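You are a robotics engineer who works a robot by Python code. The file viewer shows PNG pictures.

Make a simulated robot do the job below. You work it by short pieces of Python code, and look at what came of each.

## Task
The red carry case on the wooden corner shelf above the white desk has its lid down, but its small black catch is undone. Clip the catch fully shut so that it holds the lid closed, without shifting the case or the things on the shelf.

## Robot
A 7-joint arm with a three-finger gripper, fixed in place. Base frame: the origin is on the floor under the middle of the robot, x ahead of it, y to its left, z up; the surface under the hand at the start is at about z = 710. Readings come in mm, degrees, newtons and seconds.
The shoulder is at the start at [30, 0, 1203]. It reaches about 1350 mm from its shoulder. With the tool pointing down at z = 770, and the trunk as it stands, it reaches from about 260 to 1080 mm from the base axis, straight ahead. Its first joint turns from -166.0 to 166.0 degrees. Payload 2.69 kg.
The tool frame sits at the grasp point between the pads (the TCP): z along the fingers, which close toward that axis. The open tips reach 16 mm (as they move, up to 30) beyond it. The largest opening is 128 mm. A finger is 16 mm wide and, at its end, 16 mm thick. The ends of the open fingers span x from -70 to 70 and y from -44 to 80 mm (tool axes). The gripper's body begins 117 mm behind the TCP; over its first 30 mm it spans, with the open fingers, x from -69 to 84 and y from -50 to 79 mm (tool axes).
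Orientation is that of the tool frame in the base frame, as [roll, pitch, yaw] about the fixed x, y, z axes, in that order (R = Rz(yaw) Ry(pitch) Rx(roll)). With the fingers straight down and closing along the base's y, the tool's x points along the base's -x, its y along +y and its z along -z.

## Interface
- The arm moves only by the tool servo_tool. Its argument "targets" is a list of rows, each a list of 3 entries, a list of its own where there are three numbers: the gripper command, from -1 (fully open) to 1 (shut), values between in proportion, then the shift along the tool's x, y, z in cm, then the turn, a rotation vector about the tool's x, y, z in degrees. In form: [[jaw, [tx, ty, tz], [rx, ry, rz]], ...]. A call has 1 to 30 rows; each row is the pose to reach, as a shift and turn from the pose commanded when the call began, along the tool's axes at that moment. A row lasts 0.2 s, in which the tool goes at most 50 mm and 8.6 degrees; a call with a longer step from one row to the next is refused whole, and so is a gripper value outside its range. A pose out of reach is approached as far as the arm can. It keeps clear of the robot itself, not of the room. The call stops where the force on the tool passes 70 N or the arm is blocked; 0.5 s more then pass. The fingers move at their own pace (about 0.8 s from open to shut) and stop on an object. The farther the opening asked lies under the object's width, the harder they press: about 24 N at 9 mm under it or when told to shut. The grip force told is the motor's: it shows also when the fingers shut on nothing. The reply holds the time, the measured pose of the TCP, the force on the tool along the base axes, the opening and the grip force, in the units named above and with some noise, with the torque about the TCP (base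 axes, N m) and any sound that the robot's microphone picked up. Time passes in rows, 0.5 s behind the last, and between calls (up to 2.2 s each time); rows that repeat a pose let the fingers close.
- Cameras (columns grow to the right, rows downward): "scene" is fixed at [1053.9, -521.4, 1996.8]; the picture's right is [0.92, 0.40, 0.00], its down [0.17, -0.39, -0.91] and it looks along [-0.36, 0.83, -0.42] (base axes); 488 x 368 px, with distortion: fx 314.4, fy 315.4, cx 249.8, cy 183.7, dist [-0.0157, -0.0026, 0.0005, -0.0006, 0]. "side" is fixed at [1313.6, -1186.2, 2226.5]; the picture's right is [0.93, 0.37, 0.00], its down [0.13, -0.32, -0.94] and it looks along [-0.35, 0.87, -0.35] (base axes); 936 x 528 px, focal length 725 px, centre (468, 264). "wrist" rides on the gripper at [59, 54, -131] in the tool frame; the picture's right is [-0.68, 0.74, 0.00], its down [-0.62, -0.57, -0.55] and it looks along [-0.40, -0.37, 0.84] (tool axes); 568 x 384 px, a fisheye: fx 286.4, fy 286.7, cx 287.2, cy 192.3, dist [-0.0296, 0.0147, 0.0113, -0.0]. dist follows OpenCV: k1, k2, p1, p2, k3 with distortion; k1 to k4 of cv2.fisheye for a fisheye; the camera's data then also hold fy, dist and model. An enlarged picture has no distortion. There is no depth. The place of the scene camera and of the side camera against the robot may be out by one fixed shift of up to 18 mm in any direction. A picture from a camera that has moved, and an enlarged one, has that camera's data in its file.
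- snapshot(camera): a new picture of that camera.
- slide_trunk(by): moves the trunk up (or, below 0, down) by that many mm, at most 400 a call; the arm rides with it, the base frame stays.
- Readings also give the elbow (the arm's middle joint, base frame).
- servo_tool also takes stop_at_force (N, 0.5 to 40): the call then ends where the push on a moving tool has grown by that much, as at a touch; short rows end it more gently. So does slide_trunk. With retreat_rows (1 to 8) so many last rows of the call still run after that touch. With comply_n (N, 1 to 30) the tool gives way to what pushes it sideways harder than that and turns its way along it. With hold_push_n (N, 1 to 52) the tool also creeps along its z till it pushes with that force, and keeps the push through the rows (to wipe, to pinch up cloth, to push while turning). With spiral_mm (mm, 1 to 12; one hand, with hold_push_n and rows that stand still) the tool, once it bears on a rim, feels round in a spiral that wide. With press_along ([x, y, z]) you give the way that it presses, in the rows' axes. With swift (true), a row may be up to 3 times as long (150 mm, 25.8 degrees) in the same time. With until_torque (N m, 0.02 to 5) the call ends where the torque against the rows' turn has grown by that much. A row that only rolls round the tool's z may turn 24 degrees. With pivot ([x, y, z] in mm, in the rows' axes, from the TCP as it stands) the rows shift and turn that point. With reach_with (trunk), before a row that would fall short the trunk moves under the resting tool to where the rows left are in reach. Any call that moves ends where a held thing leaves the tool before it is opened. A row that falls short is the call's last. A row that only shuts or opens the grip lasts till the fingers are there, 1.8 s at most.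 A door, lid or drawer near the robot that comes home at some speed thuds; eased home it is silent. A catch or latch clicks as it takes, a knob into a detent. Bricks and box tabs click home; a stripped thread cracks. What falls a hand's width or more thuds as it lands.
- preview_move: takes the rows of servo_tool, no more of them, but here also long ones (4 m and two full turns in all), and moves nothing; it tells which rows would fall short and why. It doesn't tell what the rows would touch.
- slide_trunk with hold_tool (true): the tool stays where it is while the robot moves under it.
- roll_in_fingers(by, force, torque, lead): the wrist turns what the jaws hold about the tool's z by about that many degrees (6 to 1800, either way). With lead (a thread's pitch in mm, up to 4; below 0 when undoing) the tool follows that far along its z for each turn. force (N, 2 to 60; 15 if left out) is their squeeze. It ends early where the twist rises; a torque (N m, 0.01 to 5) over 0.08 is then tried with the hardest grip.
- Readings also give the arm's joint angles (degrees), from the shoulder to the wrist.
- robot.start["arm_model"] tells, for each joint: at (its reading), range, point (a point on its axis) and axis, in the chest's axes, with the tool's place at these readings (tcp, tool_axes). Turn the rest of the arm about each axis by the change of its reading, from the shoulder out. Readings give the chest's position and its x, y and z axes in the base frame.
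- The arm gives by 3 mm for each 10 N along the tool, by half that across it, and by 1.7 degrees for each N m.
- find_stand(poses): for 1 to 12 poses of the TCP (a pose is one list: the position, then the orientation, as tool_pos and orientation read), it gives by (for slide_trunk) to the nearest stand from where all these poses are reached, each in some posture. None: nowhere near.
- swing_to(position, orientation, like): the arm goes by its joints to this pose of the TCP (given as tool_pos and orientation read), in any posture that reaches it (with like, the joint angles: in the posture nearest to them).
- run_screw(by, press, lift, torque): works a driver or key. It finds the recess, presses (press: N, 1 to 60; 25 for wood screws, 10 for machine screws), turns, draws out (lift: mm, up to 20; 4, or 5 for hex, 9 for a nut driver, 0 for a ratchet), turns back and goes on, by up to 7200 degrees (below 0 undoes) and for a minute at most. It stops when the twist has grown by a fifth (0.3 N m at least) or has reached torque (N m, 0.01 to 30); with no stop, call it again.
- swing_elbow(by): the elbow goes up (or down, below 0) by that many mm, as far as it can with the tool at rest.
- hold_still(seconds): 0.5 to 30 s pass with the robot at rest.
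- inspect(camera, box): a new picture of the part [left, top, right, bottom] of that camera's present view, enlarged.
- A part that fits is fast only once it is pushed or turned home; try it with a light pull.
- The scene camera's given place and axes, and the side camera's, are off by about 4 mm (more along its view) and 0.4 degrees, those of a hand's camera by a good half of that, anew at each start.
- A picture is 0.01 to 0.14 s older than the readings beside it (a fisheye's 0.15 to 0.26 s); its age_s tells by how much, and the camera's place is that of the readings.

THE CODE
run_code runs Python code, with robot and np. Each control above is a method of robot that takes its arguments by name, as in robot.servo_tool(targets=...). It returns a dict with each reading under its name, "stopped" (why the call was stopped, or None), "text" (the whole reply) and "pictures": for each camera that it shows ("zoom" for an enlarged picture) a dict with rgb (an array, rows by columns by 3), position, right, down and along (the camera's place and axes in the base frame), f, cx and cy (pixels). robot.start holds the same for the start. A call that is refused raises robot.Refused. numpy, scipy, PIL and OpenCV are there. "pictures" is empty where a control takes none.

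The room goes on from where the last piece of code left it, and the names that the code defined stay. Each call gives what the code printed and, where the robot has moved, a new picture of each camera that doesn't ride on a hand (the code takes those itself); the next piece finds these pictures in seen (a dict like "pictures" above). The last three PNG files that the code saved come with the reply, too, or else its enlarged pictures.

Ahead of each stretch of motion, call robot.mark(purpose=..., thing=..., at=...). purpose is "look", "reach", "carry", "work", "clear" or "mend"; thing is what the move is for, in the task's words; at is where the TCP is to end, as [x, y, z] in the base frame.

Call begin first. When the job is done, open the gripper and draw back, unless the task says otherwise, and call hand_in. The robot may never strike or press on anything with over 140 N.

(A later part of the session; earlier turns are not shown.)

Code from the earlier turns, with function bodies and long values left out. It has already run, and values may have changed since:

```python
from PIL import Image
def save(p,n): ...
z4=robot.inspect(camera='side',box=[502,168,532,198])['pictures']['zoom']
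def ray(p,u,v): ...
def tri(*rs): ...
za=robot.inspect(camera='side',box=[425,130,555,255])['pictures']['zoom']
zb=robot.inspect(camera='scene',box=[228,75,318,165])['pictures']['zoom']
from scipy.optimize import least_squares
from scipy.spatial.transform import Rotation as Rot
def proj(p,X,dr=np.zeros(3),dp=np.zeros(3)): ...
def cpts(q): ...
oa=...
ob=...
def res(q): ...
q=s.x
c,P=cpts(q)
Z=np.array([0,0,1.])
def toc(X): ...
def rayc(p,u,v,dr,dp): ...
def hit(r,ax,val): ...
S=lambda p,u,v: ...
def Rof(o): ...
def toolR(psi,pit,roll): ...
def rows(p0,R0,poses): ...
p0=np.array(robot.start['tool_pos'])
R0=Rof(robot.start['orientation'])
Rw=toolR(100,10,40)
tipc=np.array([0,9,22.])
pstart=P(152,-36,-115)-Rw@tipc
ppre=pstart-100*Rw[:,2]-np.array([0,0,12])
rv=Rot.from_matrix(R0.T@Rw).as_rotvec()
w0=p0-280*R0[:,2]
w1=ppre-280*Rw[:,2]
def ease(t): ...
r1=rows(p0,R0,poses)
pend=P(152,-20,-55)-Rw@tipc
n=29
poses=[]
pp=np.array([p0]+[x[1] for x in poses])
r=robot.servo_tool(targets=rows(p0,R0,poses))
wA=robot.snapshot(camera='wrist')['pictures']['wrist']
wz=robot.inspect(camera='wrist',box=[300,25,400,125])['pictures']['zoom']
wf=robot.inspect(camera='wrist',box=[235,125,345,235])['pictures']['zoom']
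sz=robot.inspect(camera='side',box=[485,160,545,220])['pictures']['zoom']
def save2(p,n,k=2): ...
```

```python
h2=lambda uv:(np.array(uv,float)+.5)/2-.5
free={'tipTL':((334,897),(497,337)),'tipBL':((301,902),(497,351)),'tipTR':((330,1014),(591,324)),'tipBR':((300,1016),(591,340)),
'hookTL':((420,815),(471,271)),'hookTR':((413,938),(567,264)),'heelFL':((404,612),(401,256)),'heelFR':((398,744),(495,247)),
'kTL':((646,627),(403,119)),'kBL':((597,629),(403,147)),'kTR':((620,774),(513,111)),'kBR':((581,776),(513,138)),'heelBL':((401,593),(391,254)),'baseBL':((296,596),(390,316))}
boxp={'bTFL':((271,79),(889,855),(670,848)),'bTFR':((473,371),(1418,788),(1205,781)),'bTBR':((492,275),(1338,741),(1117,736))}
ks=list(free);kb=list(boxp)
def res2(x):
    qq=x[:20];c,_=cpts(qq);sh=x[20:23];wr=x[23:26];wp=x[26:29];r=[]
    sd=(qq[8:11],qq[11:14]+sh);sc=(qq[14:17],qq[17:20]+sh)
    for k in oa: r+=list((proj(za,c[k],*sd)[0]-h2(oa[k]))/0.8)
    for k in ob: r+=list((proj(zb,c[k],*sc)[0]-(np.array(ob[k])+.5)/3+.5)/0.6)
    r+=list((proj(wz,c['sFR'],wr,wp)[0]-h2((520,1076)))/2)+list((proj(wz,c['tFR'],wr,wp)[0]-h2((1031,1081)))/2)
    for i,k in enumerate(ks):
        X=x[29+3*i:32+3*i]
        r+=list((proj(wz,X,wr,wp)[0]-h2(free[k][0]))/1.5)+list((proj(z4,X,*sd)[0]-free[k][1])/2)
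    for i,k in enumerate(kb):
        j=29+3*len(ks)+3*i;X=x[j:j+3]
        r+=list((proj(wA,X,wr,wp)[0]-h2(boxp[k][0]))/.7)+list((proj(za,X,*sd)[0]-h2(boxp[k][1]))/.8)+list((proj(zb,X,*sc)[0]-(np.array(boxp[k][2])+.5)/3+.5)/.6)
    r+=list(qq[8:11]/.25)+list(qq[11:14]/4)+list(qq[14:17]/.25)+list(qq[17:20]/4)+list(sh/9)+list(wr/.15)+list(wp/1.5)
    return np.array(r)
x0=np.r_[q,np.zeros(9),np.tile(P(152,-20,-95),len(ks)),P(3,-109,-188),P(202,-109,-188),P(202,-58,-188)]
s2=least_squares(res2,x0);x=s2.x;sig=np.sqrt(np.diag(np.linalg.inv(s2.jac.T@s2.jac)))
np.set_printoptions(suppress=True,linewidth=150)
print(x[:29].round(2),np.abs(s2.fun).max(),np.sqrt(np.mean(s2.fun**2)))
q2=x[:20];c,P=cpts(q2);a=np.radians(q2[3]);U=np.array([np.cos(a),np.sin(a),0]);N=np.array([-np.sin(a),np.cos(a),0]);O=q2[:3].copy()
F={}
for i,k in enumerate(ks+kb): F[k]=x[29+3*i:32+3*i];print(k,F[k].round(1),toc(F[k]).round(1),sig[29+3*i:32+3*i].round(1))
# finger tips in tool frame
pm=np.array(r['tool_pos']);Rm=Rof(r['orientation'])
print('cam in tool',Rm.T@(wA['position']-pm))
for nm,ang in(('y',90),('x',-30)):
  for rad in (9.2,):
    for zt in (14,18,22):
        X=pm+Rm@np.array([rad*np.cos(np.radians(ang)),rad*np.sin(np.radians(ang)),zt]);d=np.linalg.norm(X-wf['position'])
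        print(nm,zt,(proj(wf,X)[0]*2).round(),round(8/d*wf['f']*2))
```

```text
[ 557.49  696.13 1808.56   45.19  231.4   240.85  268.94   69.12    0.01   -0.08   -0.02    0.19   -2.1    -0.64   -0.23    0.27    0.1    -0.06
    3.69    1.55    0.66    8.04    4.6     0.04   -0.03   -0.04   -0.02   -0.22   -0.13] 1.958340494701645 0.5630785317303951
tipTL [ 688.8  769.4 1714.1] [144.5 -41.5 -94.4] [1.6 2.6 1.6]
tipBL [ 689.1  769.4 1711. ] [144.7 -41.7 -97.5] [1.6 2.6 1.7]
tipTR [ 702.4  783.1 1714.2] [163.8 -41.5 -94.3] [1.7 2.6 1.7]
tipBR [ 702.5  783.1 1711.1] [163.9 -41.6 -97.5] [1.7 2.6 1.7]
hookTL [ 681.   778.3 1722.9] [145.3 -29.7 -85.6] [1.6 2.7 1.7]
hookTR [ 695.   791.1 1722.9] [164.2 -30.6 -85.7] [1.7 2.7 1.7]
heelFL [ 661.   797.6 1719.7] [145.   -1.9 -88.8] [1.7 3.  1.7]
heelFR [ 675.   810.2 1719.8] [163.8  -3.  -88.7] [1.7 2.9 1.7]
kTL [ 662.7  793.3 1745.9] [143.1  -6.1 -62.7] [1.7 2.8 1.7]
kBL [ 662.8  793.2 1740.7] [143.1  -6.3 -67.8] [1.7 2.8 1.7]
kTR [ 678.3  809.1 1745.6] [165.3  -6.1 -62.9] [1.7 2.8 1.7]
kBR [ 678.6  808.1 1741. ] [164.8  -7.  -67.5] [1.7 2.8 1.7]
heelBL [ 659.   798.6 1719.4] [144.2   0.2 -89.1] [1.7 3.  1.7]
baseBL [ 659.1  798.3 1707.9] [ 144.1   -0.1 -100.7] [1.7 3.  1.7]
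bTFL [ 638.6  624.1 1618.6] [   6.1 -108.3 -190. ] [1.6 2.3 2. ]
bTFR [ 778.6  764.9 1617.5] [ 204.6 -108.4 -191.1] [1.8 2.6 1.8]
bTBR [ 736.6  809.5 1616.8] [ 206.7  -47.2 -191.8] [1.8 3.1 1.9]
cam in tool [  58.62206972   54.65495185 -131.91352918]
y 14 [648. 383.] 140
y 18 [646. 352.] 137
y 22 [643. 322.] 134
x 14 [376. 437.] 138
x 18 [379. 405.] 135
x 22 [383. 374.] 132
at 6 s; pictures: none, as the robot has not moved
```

```python
W_=lambda p,uv: rayc(p,*h2(uv),x[23:26],x[26:29])
for k,uv in {'plate base out':(296,596),'plate base in':(320,596),'plate end out':(326,815),'plate end in':(351,808),'tab start out':(291,830),'tab start in':(325,826),'tab end out':(301,902),'tab end in':(334,897),'hook tip inner':(416,800),'hook tip outer':(420,815),'heel top':(404,612),'heel root':(328,628)}.items():
    print(k,toc(hit(W_(wz,uv),0,144.6)).round(1))
rr=robot.snapshot(camera='wrist');print(rr['text'],rr['pictures']['wrist']['position'])
print(np.degrees(Rot.from_matrix(Rw.T@Rm).as_rotvec()))
```

```text
plate base out [ 144.6    0.4 -100.7]
plate base in [144.6   0.3 -98.1]
plate end out [144.6 -30.4 -95.6]
plate end in [144.6 -29.4 -93. ]
tab start out [144.6 -32.4 -99.2]
tab start in [144.6 -31.8 -95.6]
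tab end out [144.6 -41.9 -97.5]
tab end in [144.6 -41.2 -94.1]
hook tip inner [144.6 -28.4 -86.2]
hook tip outer [144.6 -30.4 -85.7]
heel top [144.6  -2.2 -88.7]
heel root [144.6  -4.3 -96.9]
taken [ 665.5  500.7 1721.5]
[ 0.2579053  -0.14934759  0.0073138 ]
at 6 s; pictures: none, as the robot has not moved
```

```python
tipc=np.array([-1.0,10.2,17.])
hn,hz,uc=-1.0,-89.5,154.3
def arc(th,s_=34,t_=22.7):
    th=np.radians(th);return P(uc,hn-s_*np.sin(th)-t_*np.cos(th),hz+s_*np.cos(th)-t_*np.sin(th))
pc,Rc=pm.copy(),Rm.copy()
print('tip now',toc(pc+Rc@tipc).round(1))
pB=arc(92)-Rc@tipc
n=10;poses=[(1,pc+(pB-pc)*ease(i/n),Rc) for i in range(1,n+1)]
robot.mark(purpose='reach',thing='small black catch of the red carry case',at=pB.round().tolist())
r=robot.servo_tool(targets=rows(pc,Rc,poses));print(r['text']);pc=pB.copy()
def tip(r): return toc(np.array(r['tool_pos'])+Rof(r['orientation'])@tipc).round(1)
print(pB.round(1),tip(r))
wB=robot.inspect(camera='wrist',box=[250,85,370,205])['pictures']['zoom'];save2(wB,'wB.png')
for k in ks: print(k,(proj(wB,F[k],x[23:26],x[26:29])[0]*2+.5).round())
```

```text
tip now [  83.5 -137.4 -108.9]
t: 8.7
tool_pos: [699.1, 763.6, 1690.3]
orientation: [103.0, 39.4, -161.9]
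wrist_force: [-1.0, -0.9, 0.1]
torque: [0.01, 0.01, -0.02]
finger_gap: 2.4
gripper_force: 23.7
joint angles: [-34.5, 36.7, 2.2, 41.4, 74.9, 67.9, -25.3]
elbow: [338.5, 210.9, 1609.8]
joints allow a turn about the tool's z of: [190.0, -150.0]
trunk travel left (down, up): [-150.0, 200.0]
chest position: [1.0, -0.1, 1202.7]
chest axes: [[1.0, 0.0, 0.0], [0.0, 1.0, -0.0001], [0.0, 0.0001, 1.0]]
[ 699.3  764.5 1689.9] [ 153.5  -34.7 -112.9]
tipTL [759. 779.]
tipBL [707. 782.]
tipTR [756. 908.]
tipBR [708. 907.]
hookTL [914. 619.]
hookTR [893. 772.]
heelFL [880. 245.]
heelFR [866. 425.]
kTL [1305.  284.]
kBL [1220.  286.]
kTR [1234.  482.]
kBR [1167.  487.]
heelBL [878. 211.]
baseBL [700. 212.]
at 9 s; pictures: scene, side, wB.png
```

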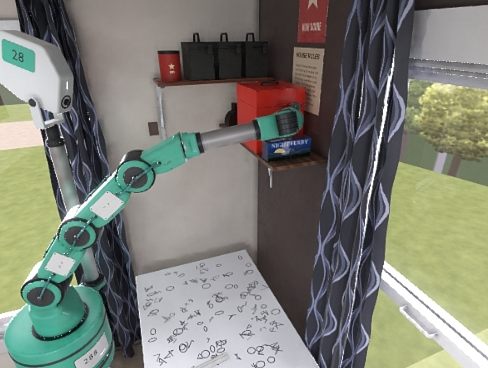

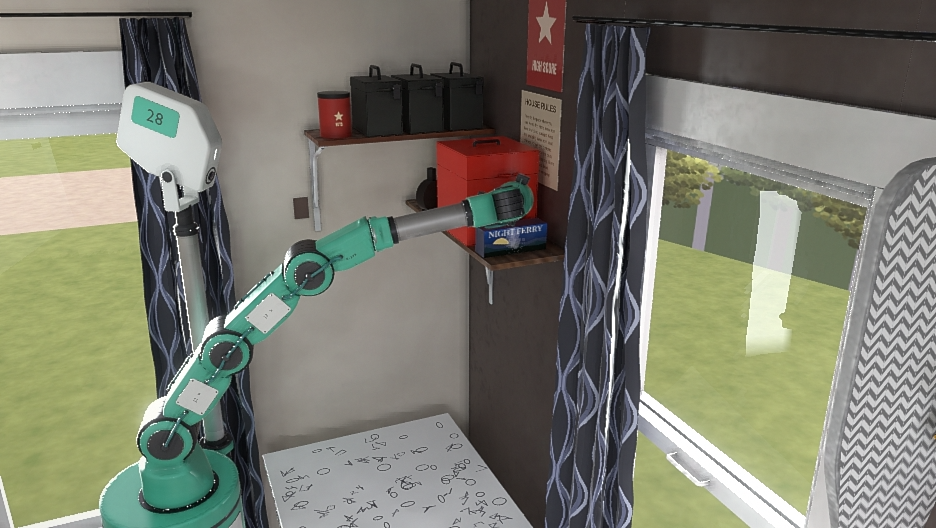

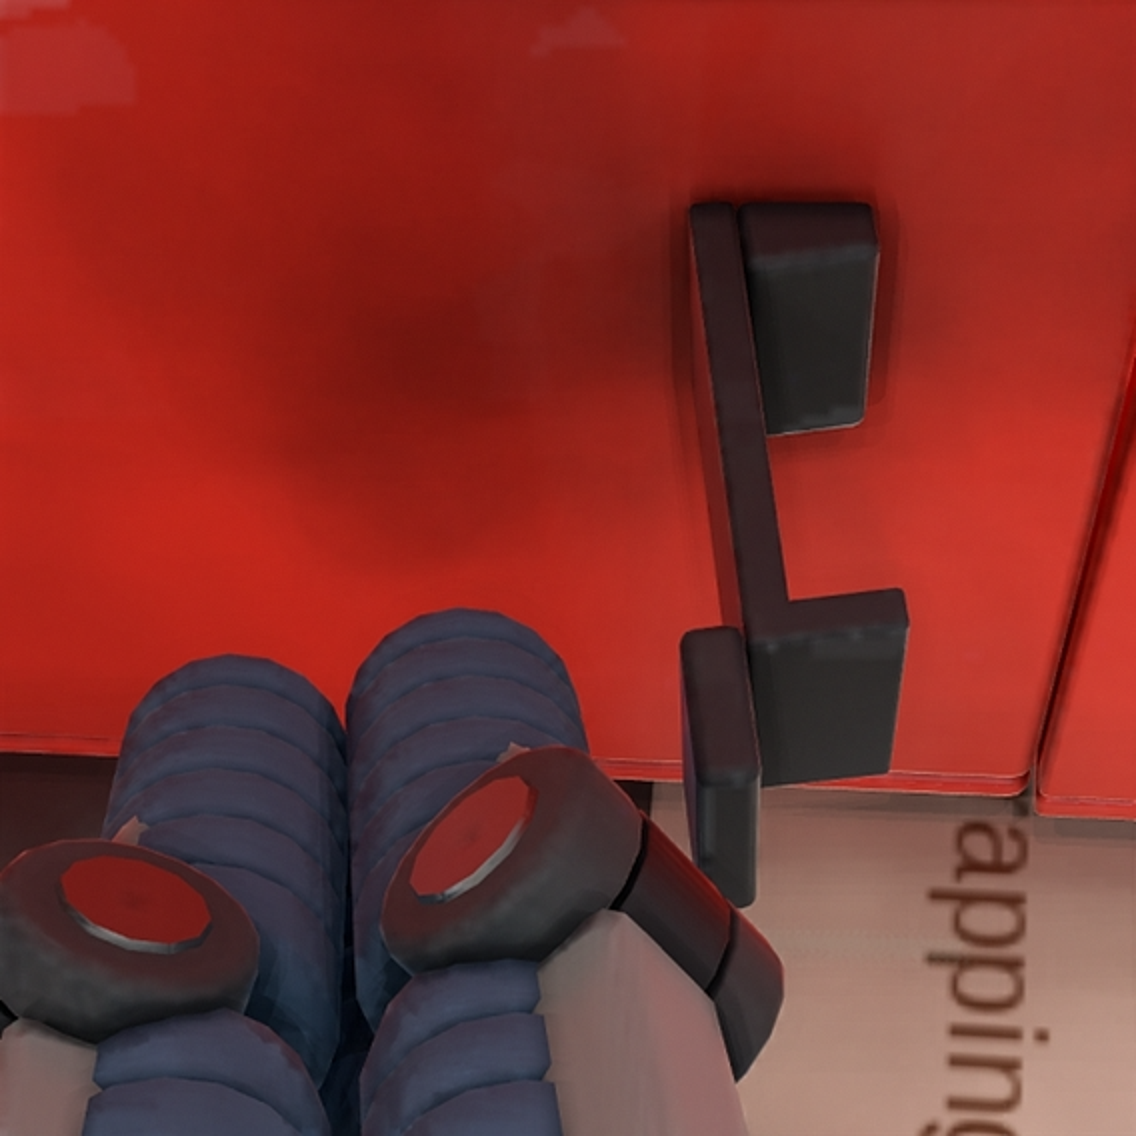

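```python
n=20;ths=[92+(13-92)*(0.5*ease(i/n)+0.5*i/n) for i in range(1,n+1)]
poses=[(1,arc(t)-Rc@tipc,Rc) for t in ths]
robot.mark(purpose='work',thing='small black catch of the red carry case',at=(arc(0)-Rc@tipc).round().tolist())
r=robot.servo_tool(targets=rows(pc,Rc,poses),stop_at_force=5);print(r['text'],r['stopped']);pc=poses[-1][1].copy()
print(toc(arc(13)).round(1),tip(r))
wC=robot.inspect(camera='wrist',box=[220,85,340,205])['pictures']['zoom'];save2(wC,'wC.png')
for k in ('kTL','kBL'): print(k,(proj(wC,F[k],x[23:26],x[26:29])[0]*2+.5).round())
```

```text
t: 13.1
tool_pos: [697.5, 765.4, 1741.5]
orientation: [103.0, 39.3, -161.9]
wrist_force: [0.1, -1.0, 0.7]
torque: [-0.03, 0.02, -0.03]
finger_gap: 2.4
gripper_force: 23.6
joint angles: [-34.7, 43.1, -2.8, 31.1, 71.6, 70.3, -15.9]
elbow: [362.1, 231.5, 1584.2]
joints allow a turn about the tool's z of: [180.0, -160.0]
trunk travel left (down, up): [-150.0, 200.0]
chest position: [1.1, -0.1, 1202.7]
chest axes: [[1.0, 0.0, -0.0001], [0.0, 1.0, -0.0001], [0.0001, 0.0001, 1.0]] None
[154.3 -30.8 -61.5] [153.6 -32.3 -61.7]
kTL [769. 290.]
kBL [690. 292.]
at 13 s; pictures: scene, side, wC.png
```

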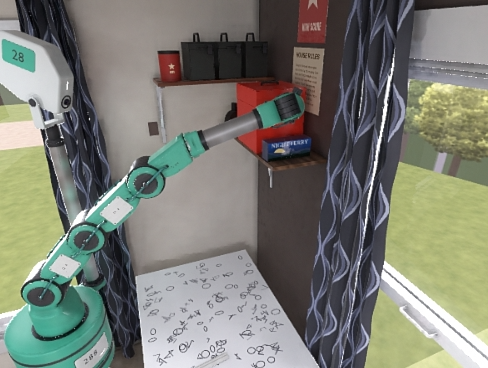

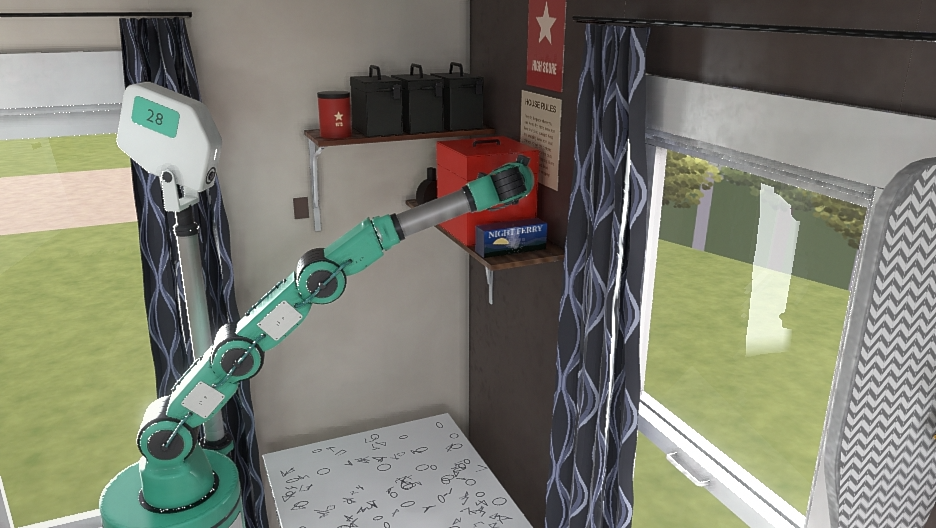

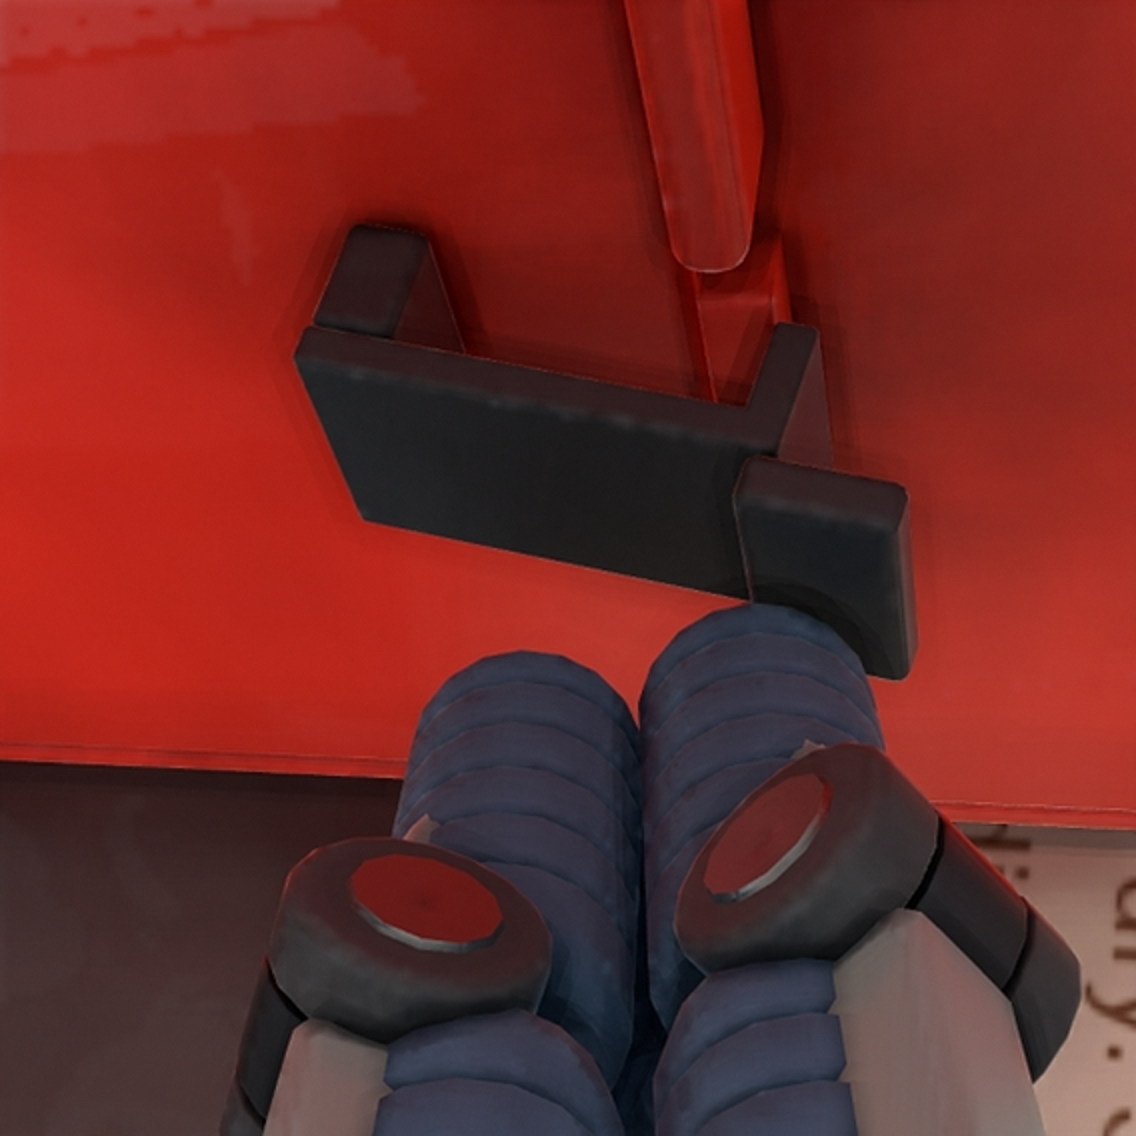

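```python
def prof(p,d,u=144.6):
    o={k:toc(hit(W_(p,uv),0,u)) for k,uv in d.items()}
    for k in o: print(k,o[k].round(1))
    return o
o=prof(wC,{'in0':(312,325),'in1':(745,406),'hook tip in':(777,323),'hook tip out':(817,327),'tab0 out':(735,492),'tab1 out':(897,524),'heel0':(355,226),'heel1':(426,233)})
d=o['in1']-o['in0'];print('angle',np.degrees(np.arctan2(-d[1],d[2])))
prof(wC,{'kT':(772,291),'kB':(699,296)},143.1)
pm=np.array(r['tool_pos']);Rm=Rof(r['orientation'])
print(proj(wC,pm+Rm@tipc)*2)
```

```text
in0 [144.6  -8.2 -93.4]
in1 [144.6 -14.  -63.6]
hook tip in [144.6  -7.6 -62.1]
hook tip out [144.6  -7.8 -59.5]
tab0 out [144.6 -20.4 -63.5]
tab1 out [144.6 -22.4 -53.1]
heel0 [144.6  -0.1 -91.7]
heel1 [144.6  -0.7 -86.7]
angle 10.89746611599864
kT [143.1  -6.2 -62.4]
kB [143.1  -6.7 -67.2]
[[757.46810087 729.9754863 ]]
at 13 s; pictures: none, as the robot has not moved
```

```python
n=14;dv=7.5*N+4.0*Z
poses=[(1,pc+dv*i/n,Rc) for i in range(1,n+1)]
r=robot.servo_tool(targets=rows(pc,Rc,poses),stop_at_force=6);print(r['text'],r['stopped'])
print(tip(r),np.array(r['wrist_force'])@np.c_[U,N,Z])
wD=robot.inspect(camera='wrist',box=[220,85,340,205])['pictures']['zoom'];save2(wD,'wD.png')
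for k in ('kTL','kBL'): print(k,(proj(wD,F[k],x[23:26],x[26:29])[0]*2+.5).round())
```

```text
t: 16.1
tool_pos: [694.2, 769.9, 1744.3]
orientation: [103.1, 39.3, -161.9]
wrist_force: [1.4, -1.1, -0.5]
torque: [-0.01, -0.01, -0.05]
finger_gap: 2.4
gripper_force: 23.7
joint angles: [-35.0, 43.1, -3.0, 30.9, 71.2, 70.0, -15.5]
elbow: [360.4, 232.2, 1586.8]
joints allow a turn about the tool's z of: [180.0, -160.0]
trunk travel left (down, up): [-150.0, 200.0]
chest position: [1.3, -0.2, 1202.7]
chest axes: [[1.0, 0.0, -0.0003], [0.0, 1.0, 0.0], [0.0003, 0.0, 1.0]] None
[154.5 -26.8 -58.9] [ 0.20634809 -1.76845143 -0.5       ]
kTL [725. 366.]
kBL [646. 367.]
at 16 s; pictures: scene, side, wD.png
```

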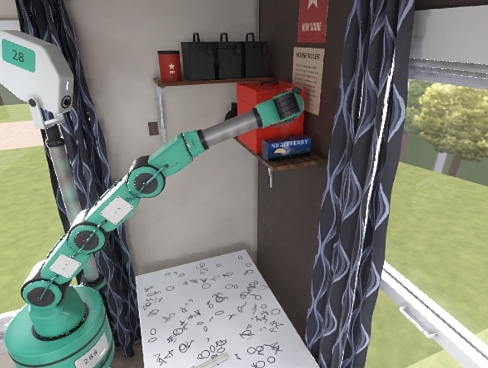

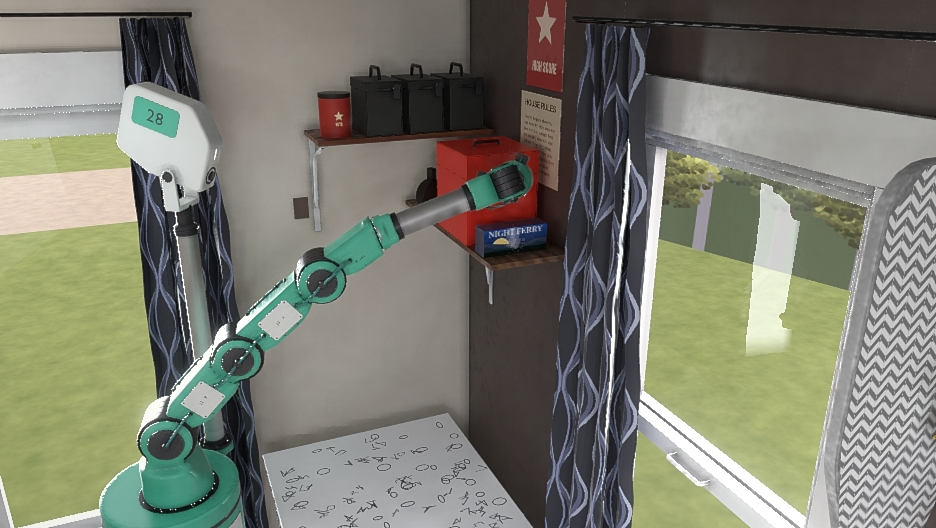

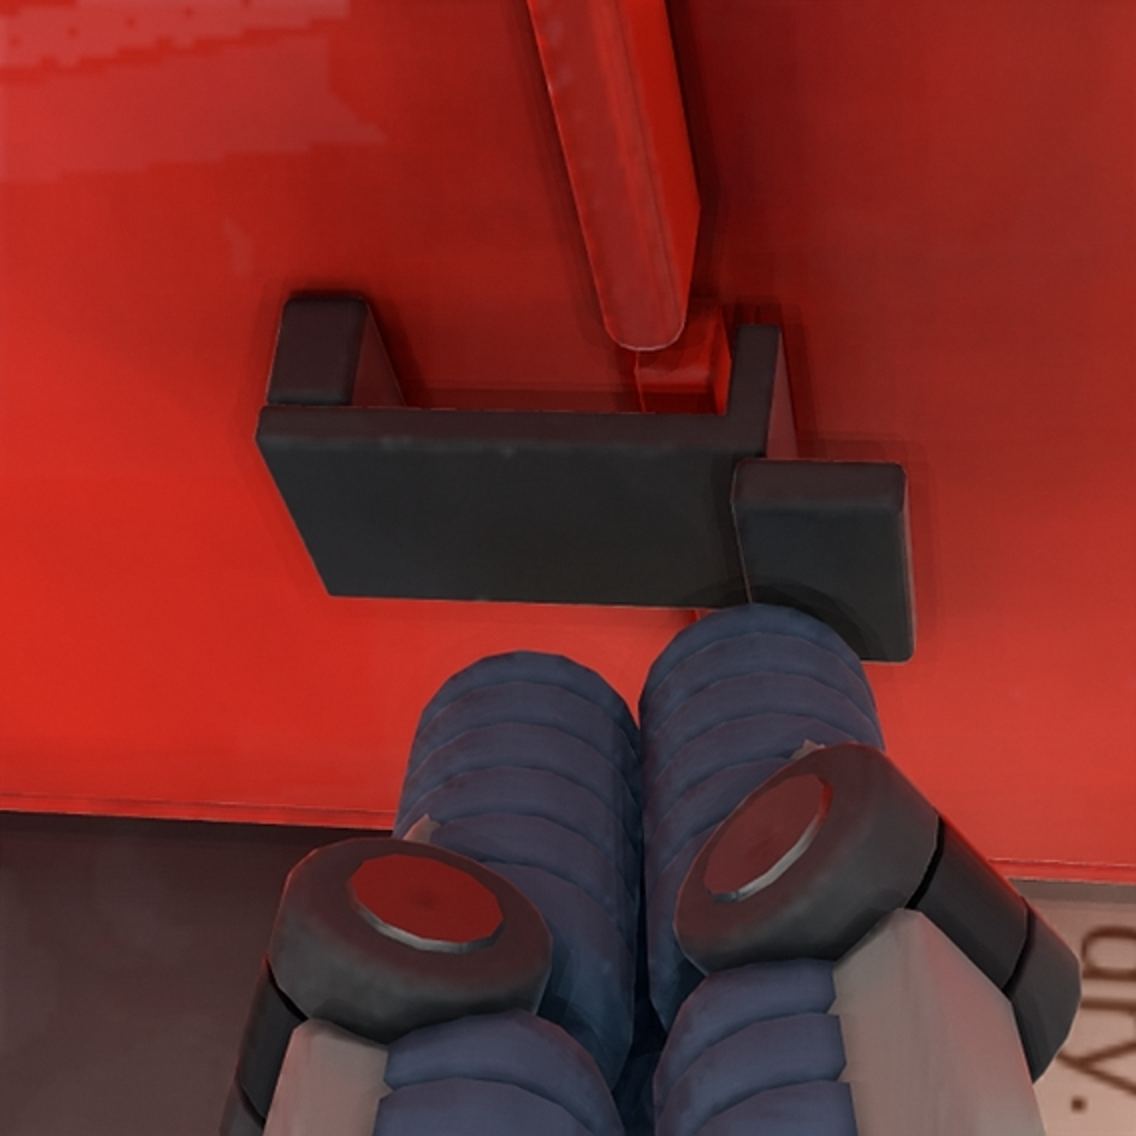

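```python
o=prof(wD,{'in0':(266,405),'in1':(725,415),'hook tip in':(738,324),'hook tip out':(778,326),'tab0 out':(735,497),'tab1 out':(899,503),'heel0':(288,296),'heel1':(362,297)})
d=o['in1']-o['in0'];print('angle',np.degrees(np.arctan2(-d[1],d[2])))
prof(wD,{'kT':(713,371),'kB':(636,372)},143.1)
print(r.keys())
```

```text
in0 [144.6  -8.8 -93.2]
in1 [144.6  -8.8 -62.6]
hook tip in [144.6  -1.8 -62.5]
hook tip out [144.6  -2.  -59.8]
tab0 out [144.6 -14.9 -61.3]
tab1 out [144.6 -15.  -51. ]
heel0 [144.6  -0.1 -93.2]
heel1 [144.6  -0.1 -88. ]
angle 0.07384280189676455
kT [143.1  -6.6 -63.4]
kB [143.1  -6.7 -68.4]
dict_keys(['stopped', 'text', 't', 'tool_pos', 'orientation', 'wrist_force', 'torque', 'finger_gap', 'gripper_force', 'joint angles', 'elbow', "joints allow a turn about the tool's z of", 'trunk travel left (down, up)', 'chest position', 'chest axes', 'pictures'])
at 16 s; pictures: none, as the robot has not moved
```

```python
pc=poses[-1][1].copy()
n=10;dv=2.5*N+0.6*Z
poses=[(1,pc+dv*i/n,Rc) for i in range(1,n+1)]
r=robot.servo_tool(targets=rows(pc,Rc,poses),stop_at_force=4.5);print(r['text'],r['stopped'])
print(tip(r),np.array(r['wrist_force'])@np.c_[U,N,Z])
wE=robot.inspect(camera='wrist',box=[220,85,340,205])['pictures']['zoom'];save2(wE,'wE.png')
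for k in ('kTL','kBL'): print(k,(proj(wE,F[k],x[23:26],x[26:29])[0]*2+.5).round())
```

```text
t: 18.4
tool_pos: [690.6, 772.5, 1746.4]
orientation: [103.1, 39.3, -161.9]
wrist_force: [3.1, -2.8, -0.6]
torque: [-0.04, 0.01, -0.02]
finger_gap: 2.4
gripper_force: 23.6
joint angles: [-35.2, 43.2, -3.1, 30.7, 71.0, 69.9, -15.2]
elbow: [357.2, 231.1, 1589.6]
joints allow a turn about the tool's z of: [180.0, -160.0]
trunk travel left (down, up): [-150.0, 200.0]
chest position: [1.4, -0.1, 1202.7]
chest axes: [[1.0, 0.0, -0.0004], [0.0, 1.0, -0.0001], [0.0004, 0.0001, 1.0]] None
[153.8 -22.4 -56.8] [ 0.19848346 -4.17260162 -0.6       ]
kTL [689. 395.]
kBL [609. 396.]
at 18 s; pictures: scene, side, wE.png
```

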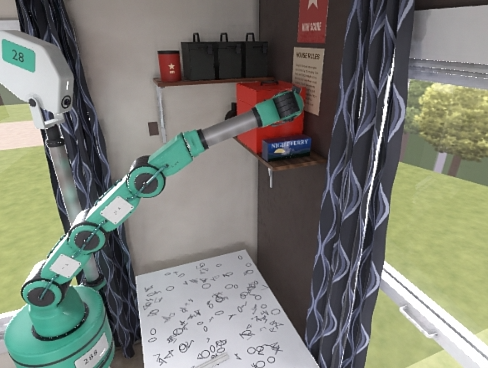

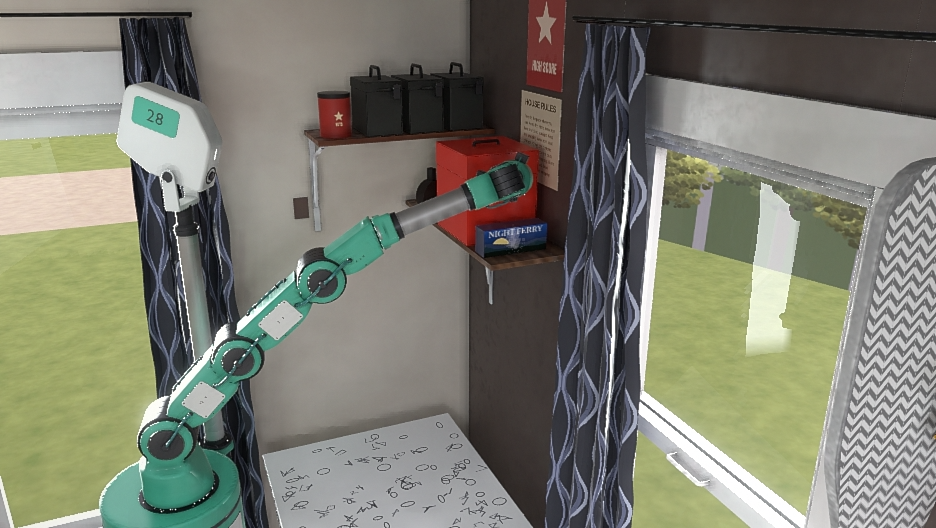

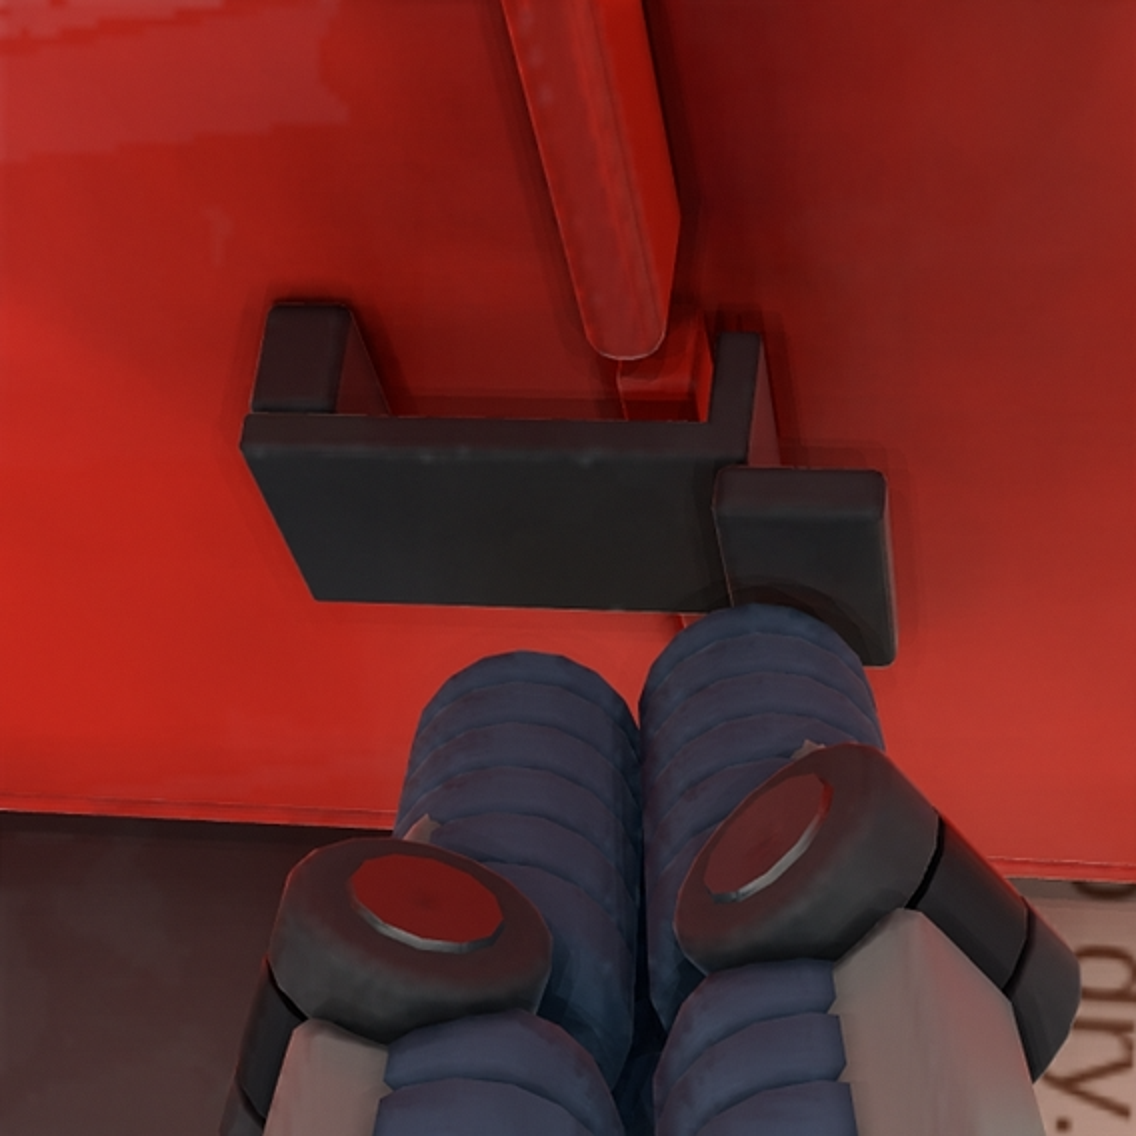

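```python
o=prof(wE,{'in0':(250,413),'in1':(710,422),'hook tip in':(720,332),'hook tip out':(761,334),'tab0 out':(716,504),'tab1 out':(881,510),'heel0':(271,304),'heel1':(346,305)})
d=o['in1']-o['in0'];print('angle',np.degrees(np.arctan2(-d[1],d[2])))
prof(wE,{'kT':(694,379),'kB':(617,380)},143.1)
za2=robot.inspect(camera='side',box=[425,130,555,255])['pictures']['zoom']
g=lambda p:p['rgb'].astype(float)
Image.fromarray(np.clip(128+2*(g(za2)-g(za)),0,255).astype(np.uint8)).resize((1872,1056)).save('diff.png');save2(za2,'za2.png')
```

```text
in0 [144.6  -7.2 -92.1]
in1 [144.6  -7.2 -61.4]
hook tip in [144.6  -0.3 -61.4]
hook tip out [144.6  -0.4 -58.7]
tab0 out [144.6 -13.2 -60.3]
tab1 out [144.6 -13.4 -49.9]
heel0 [144.6   1.5 -92.2]
heel1 [144.6   1.5 -87. ]
angle -0.04294852296748892
kT [143.1  -5.  -62.5]
kB [143.1  -5.1 -67.5]
at 18 s; pictures: diff.png, za2.png
```

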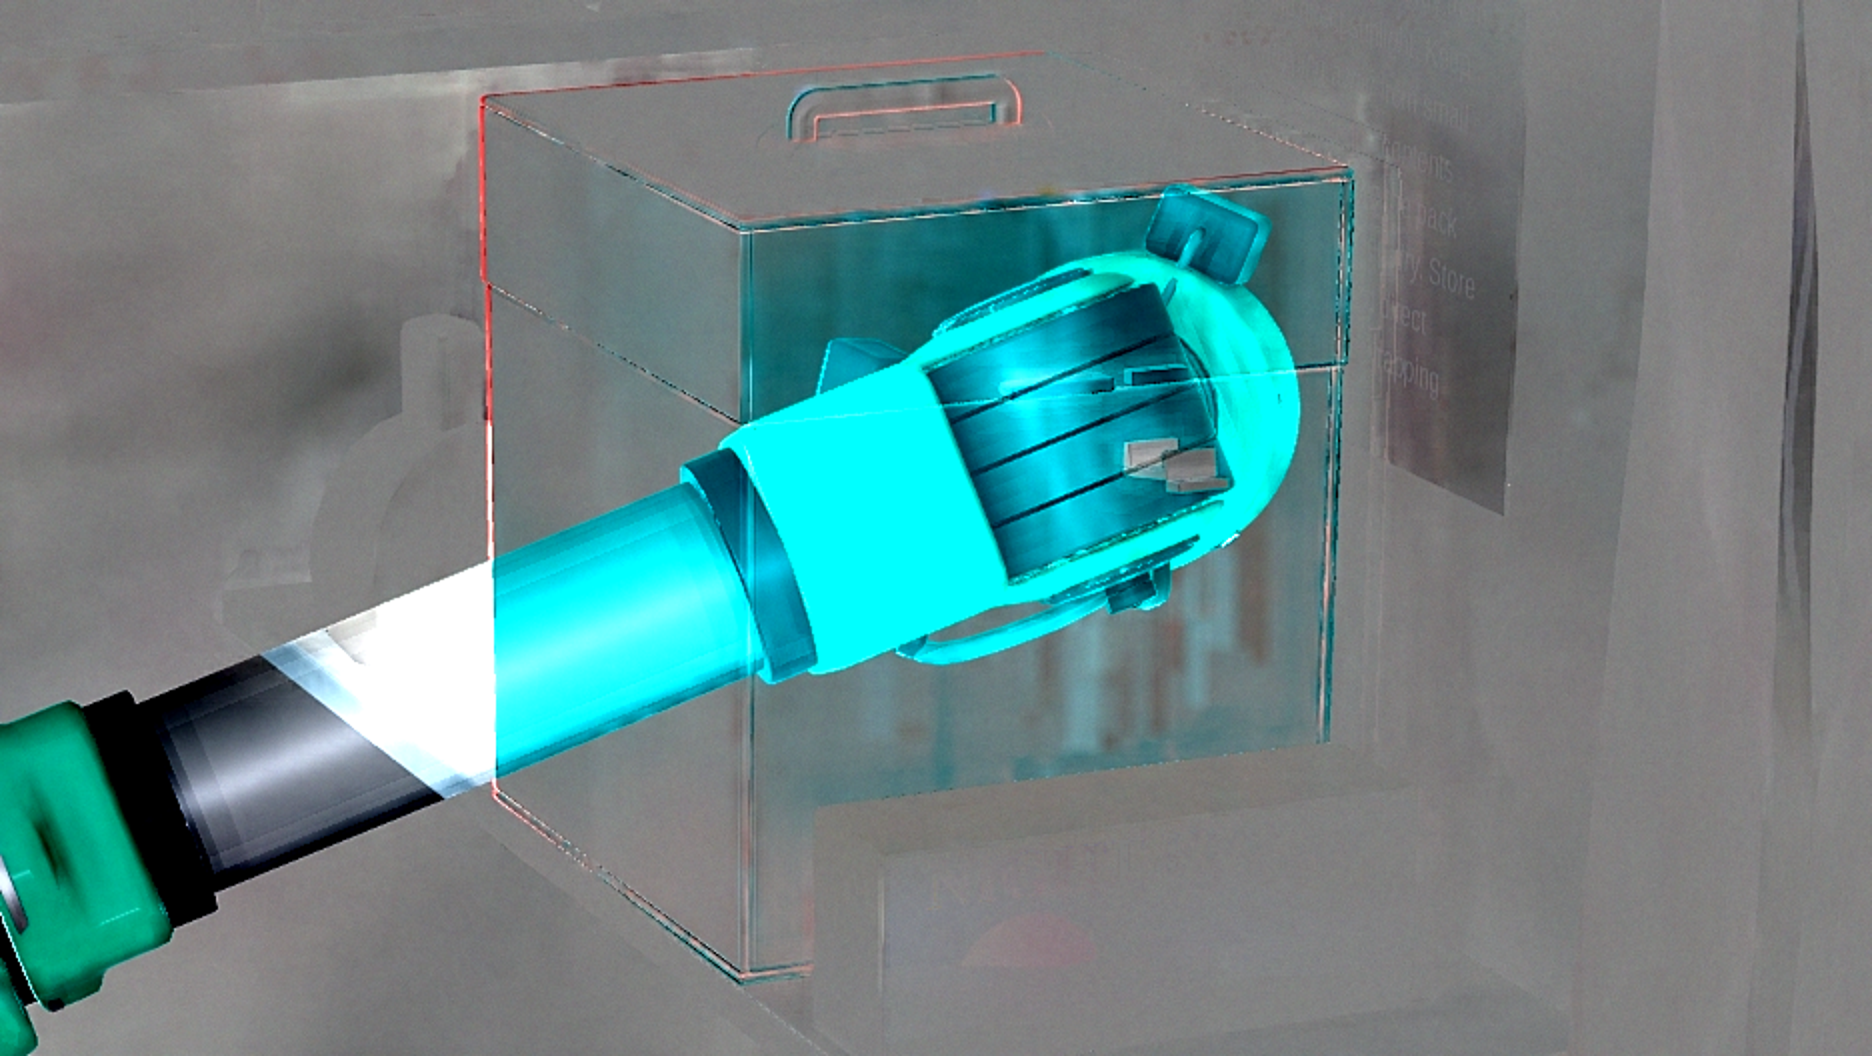

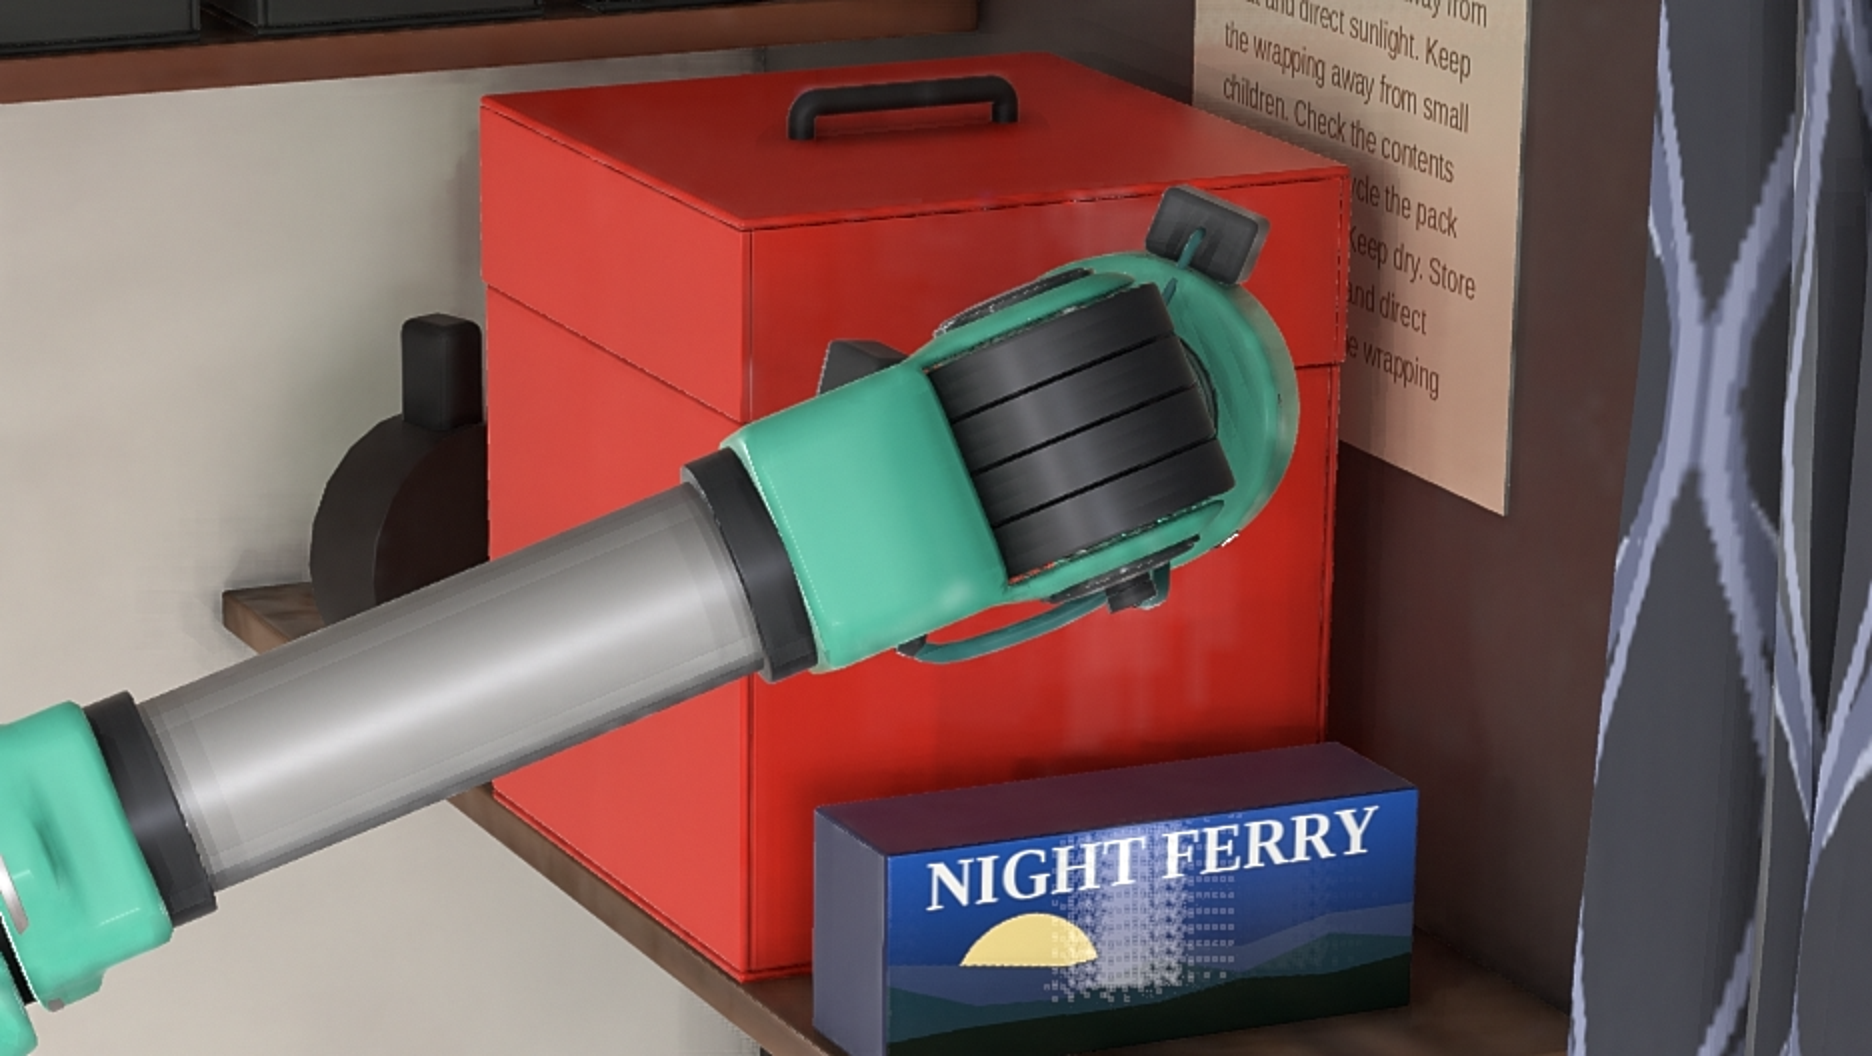

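```python
pc=poses[-1][1].copy()
n=6;dv=-25*N-6*U
poses=[(1,pc+dv*ease(i/n),Rc) for i in range(1,n+1)]
robot.mark(purpose='clear',thing='small black catch of the red carry case',at=(pc+dv).round().tolist())
r=robot.servo_tool(targets=rows(pc,Rc,poses));print(r['text'],r['stopped']);pc=poses[-1][1].copy()
print(tip(r))
wF=robot.inspect(camera='wrist',box=[225,55,335,165])['pictures']['zoom'];save2(wF,'wF.png')
```

```text
t: 20.1
tool_pos: [703.8, 751.5, 1746.3]
orientation: [103.0, 39.3, -161.9]
wrist_force: [-0.4, 0.4, -1.1]
torque: [0.04, 0.01, 0.01]
finger_gap: 2.4
gripper_force: 24.4
joint angles: [-33.7, 42.9, -2.9, 30.9, 71.9, 71.3, -15.9]
elbow: [359.7, 221.5, 1586.0]
joints allow a turn about the tool's z of: [180.0, -160.0]
trunk travel left (down, up): [-150.0, 200.0]
chest position: [1.2, -0.0, 1202.7]
chest axes: [[1.0, 0.0, -0.0001], [0.0, 1.0, -0.0001], [0.0001, 0.0001, 1.0]] None
[148.2 -46.6 -56.9]
at 20 s; pictures: scene, side, wF.png
```

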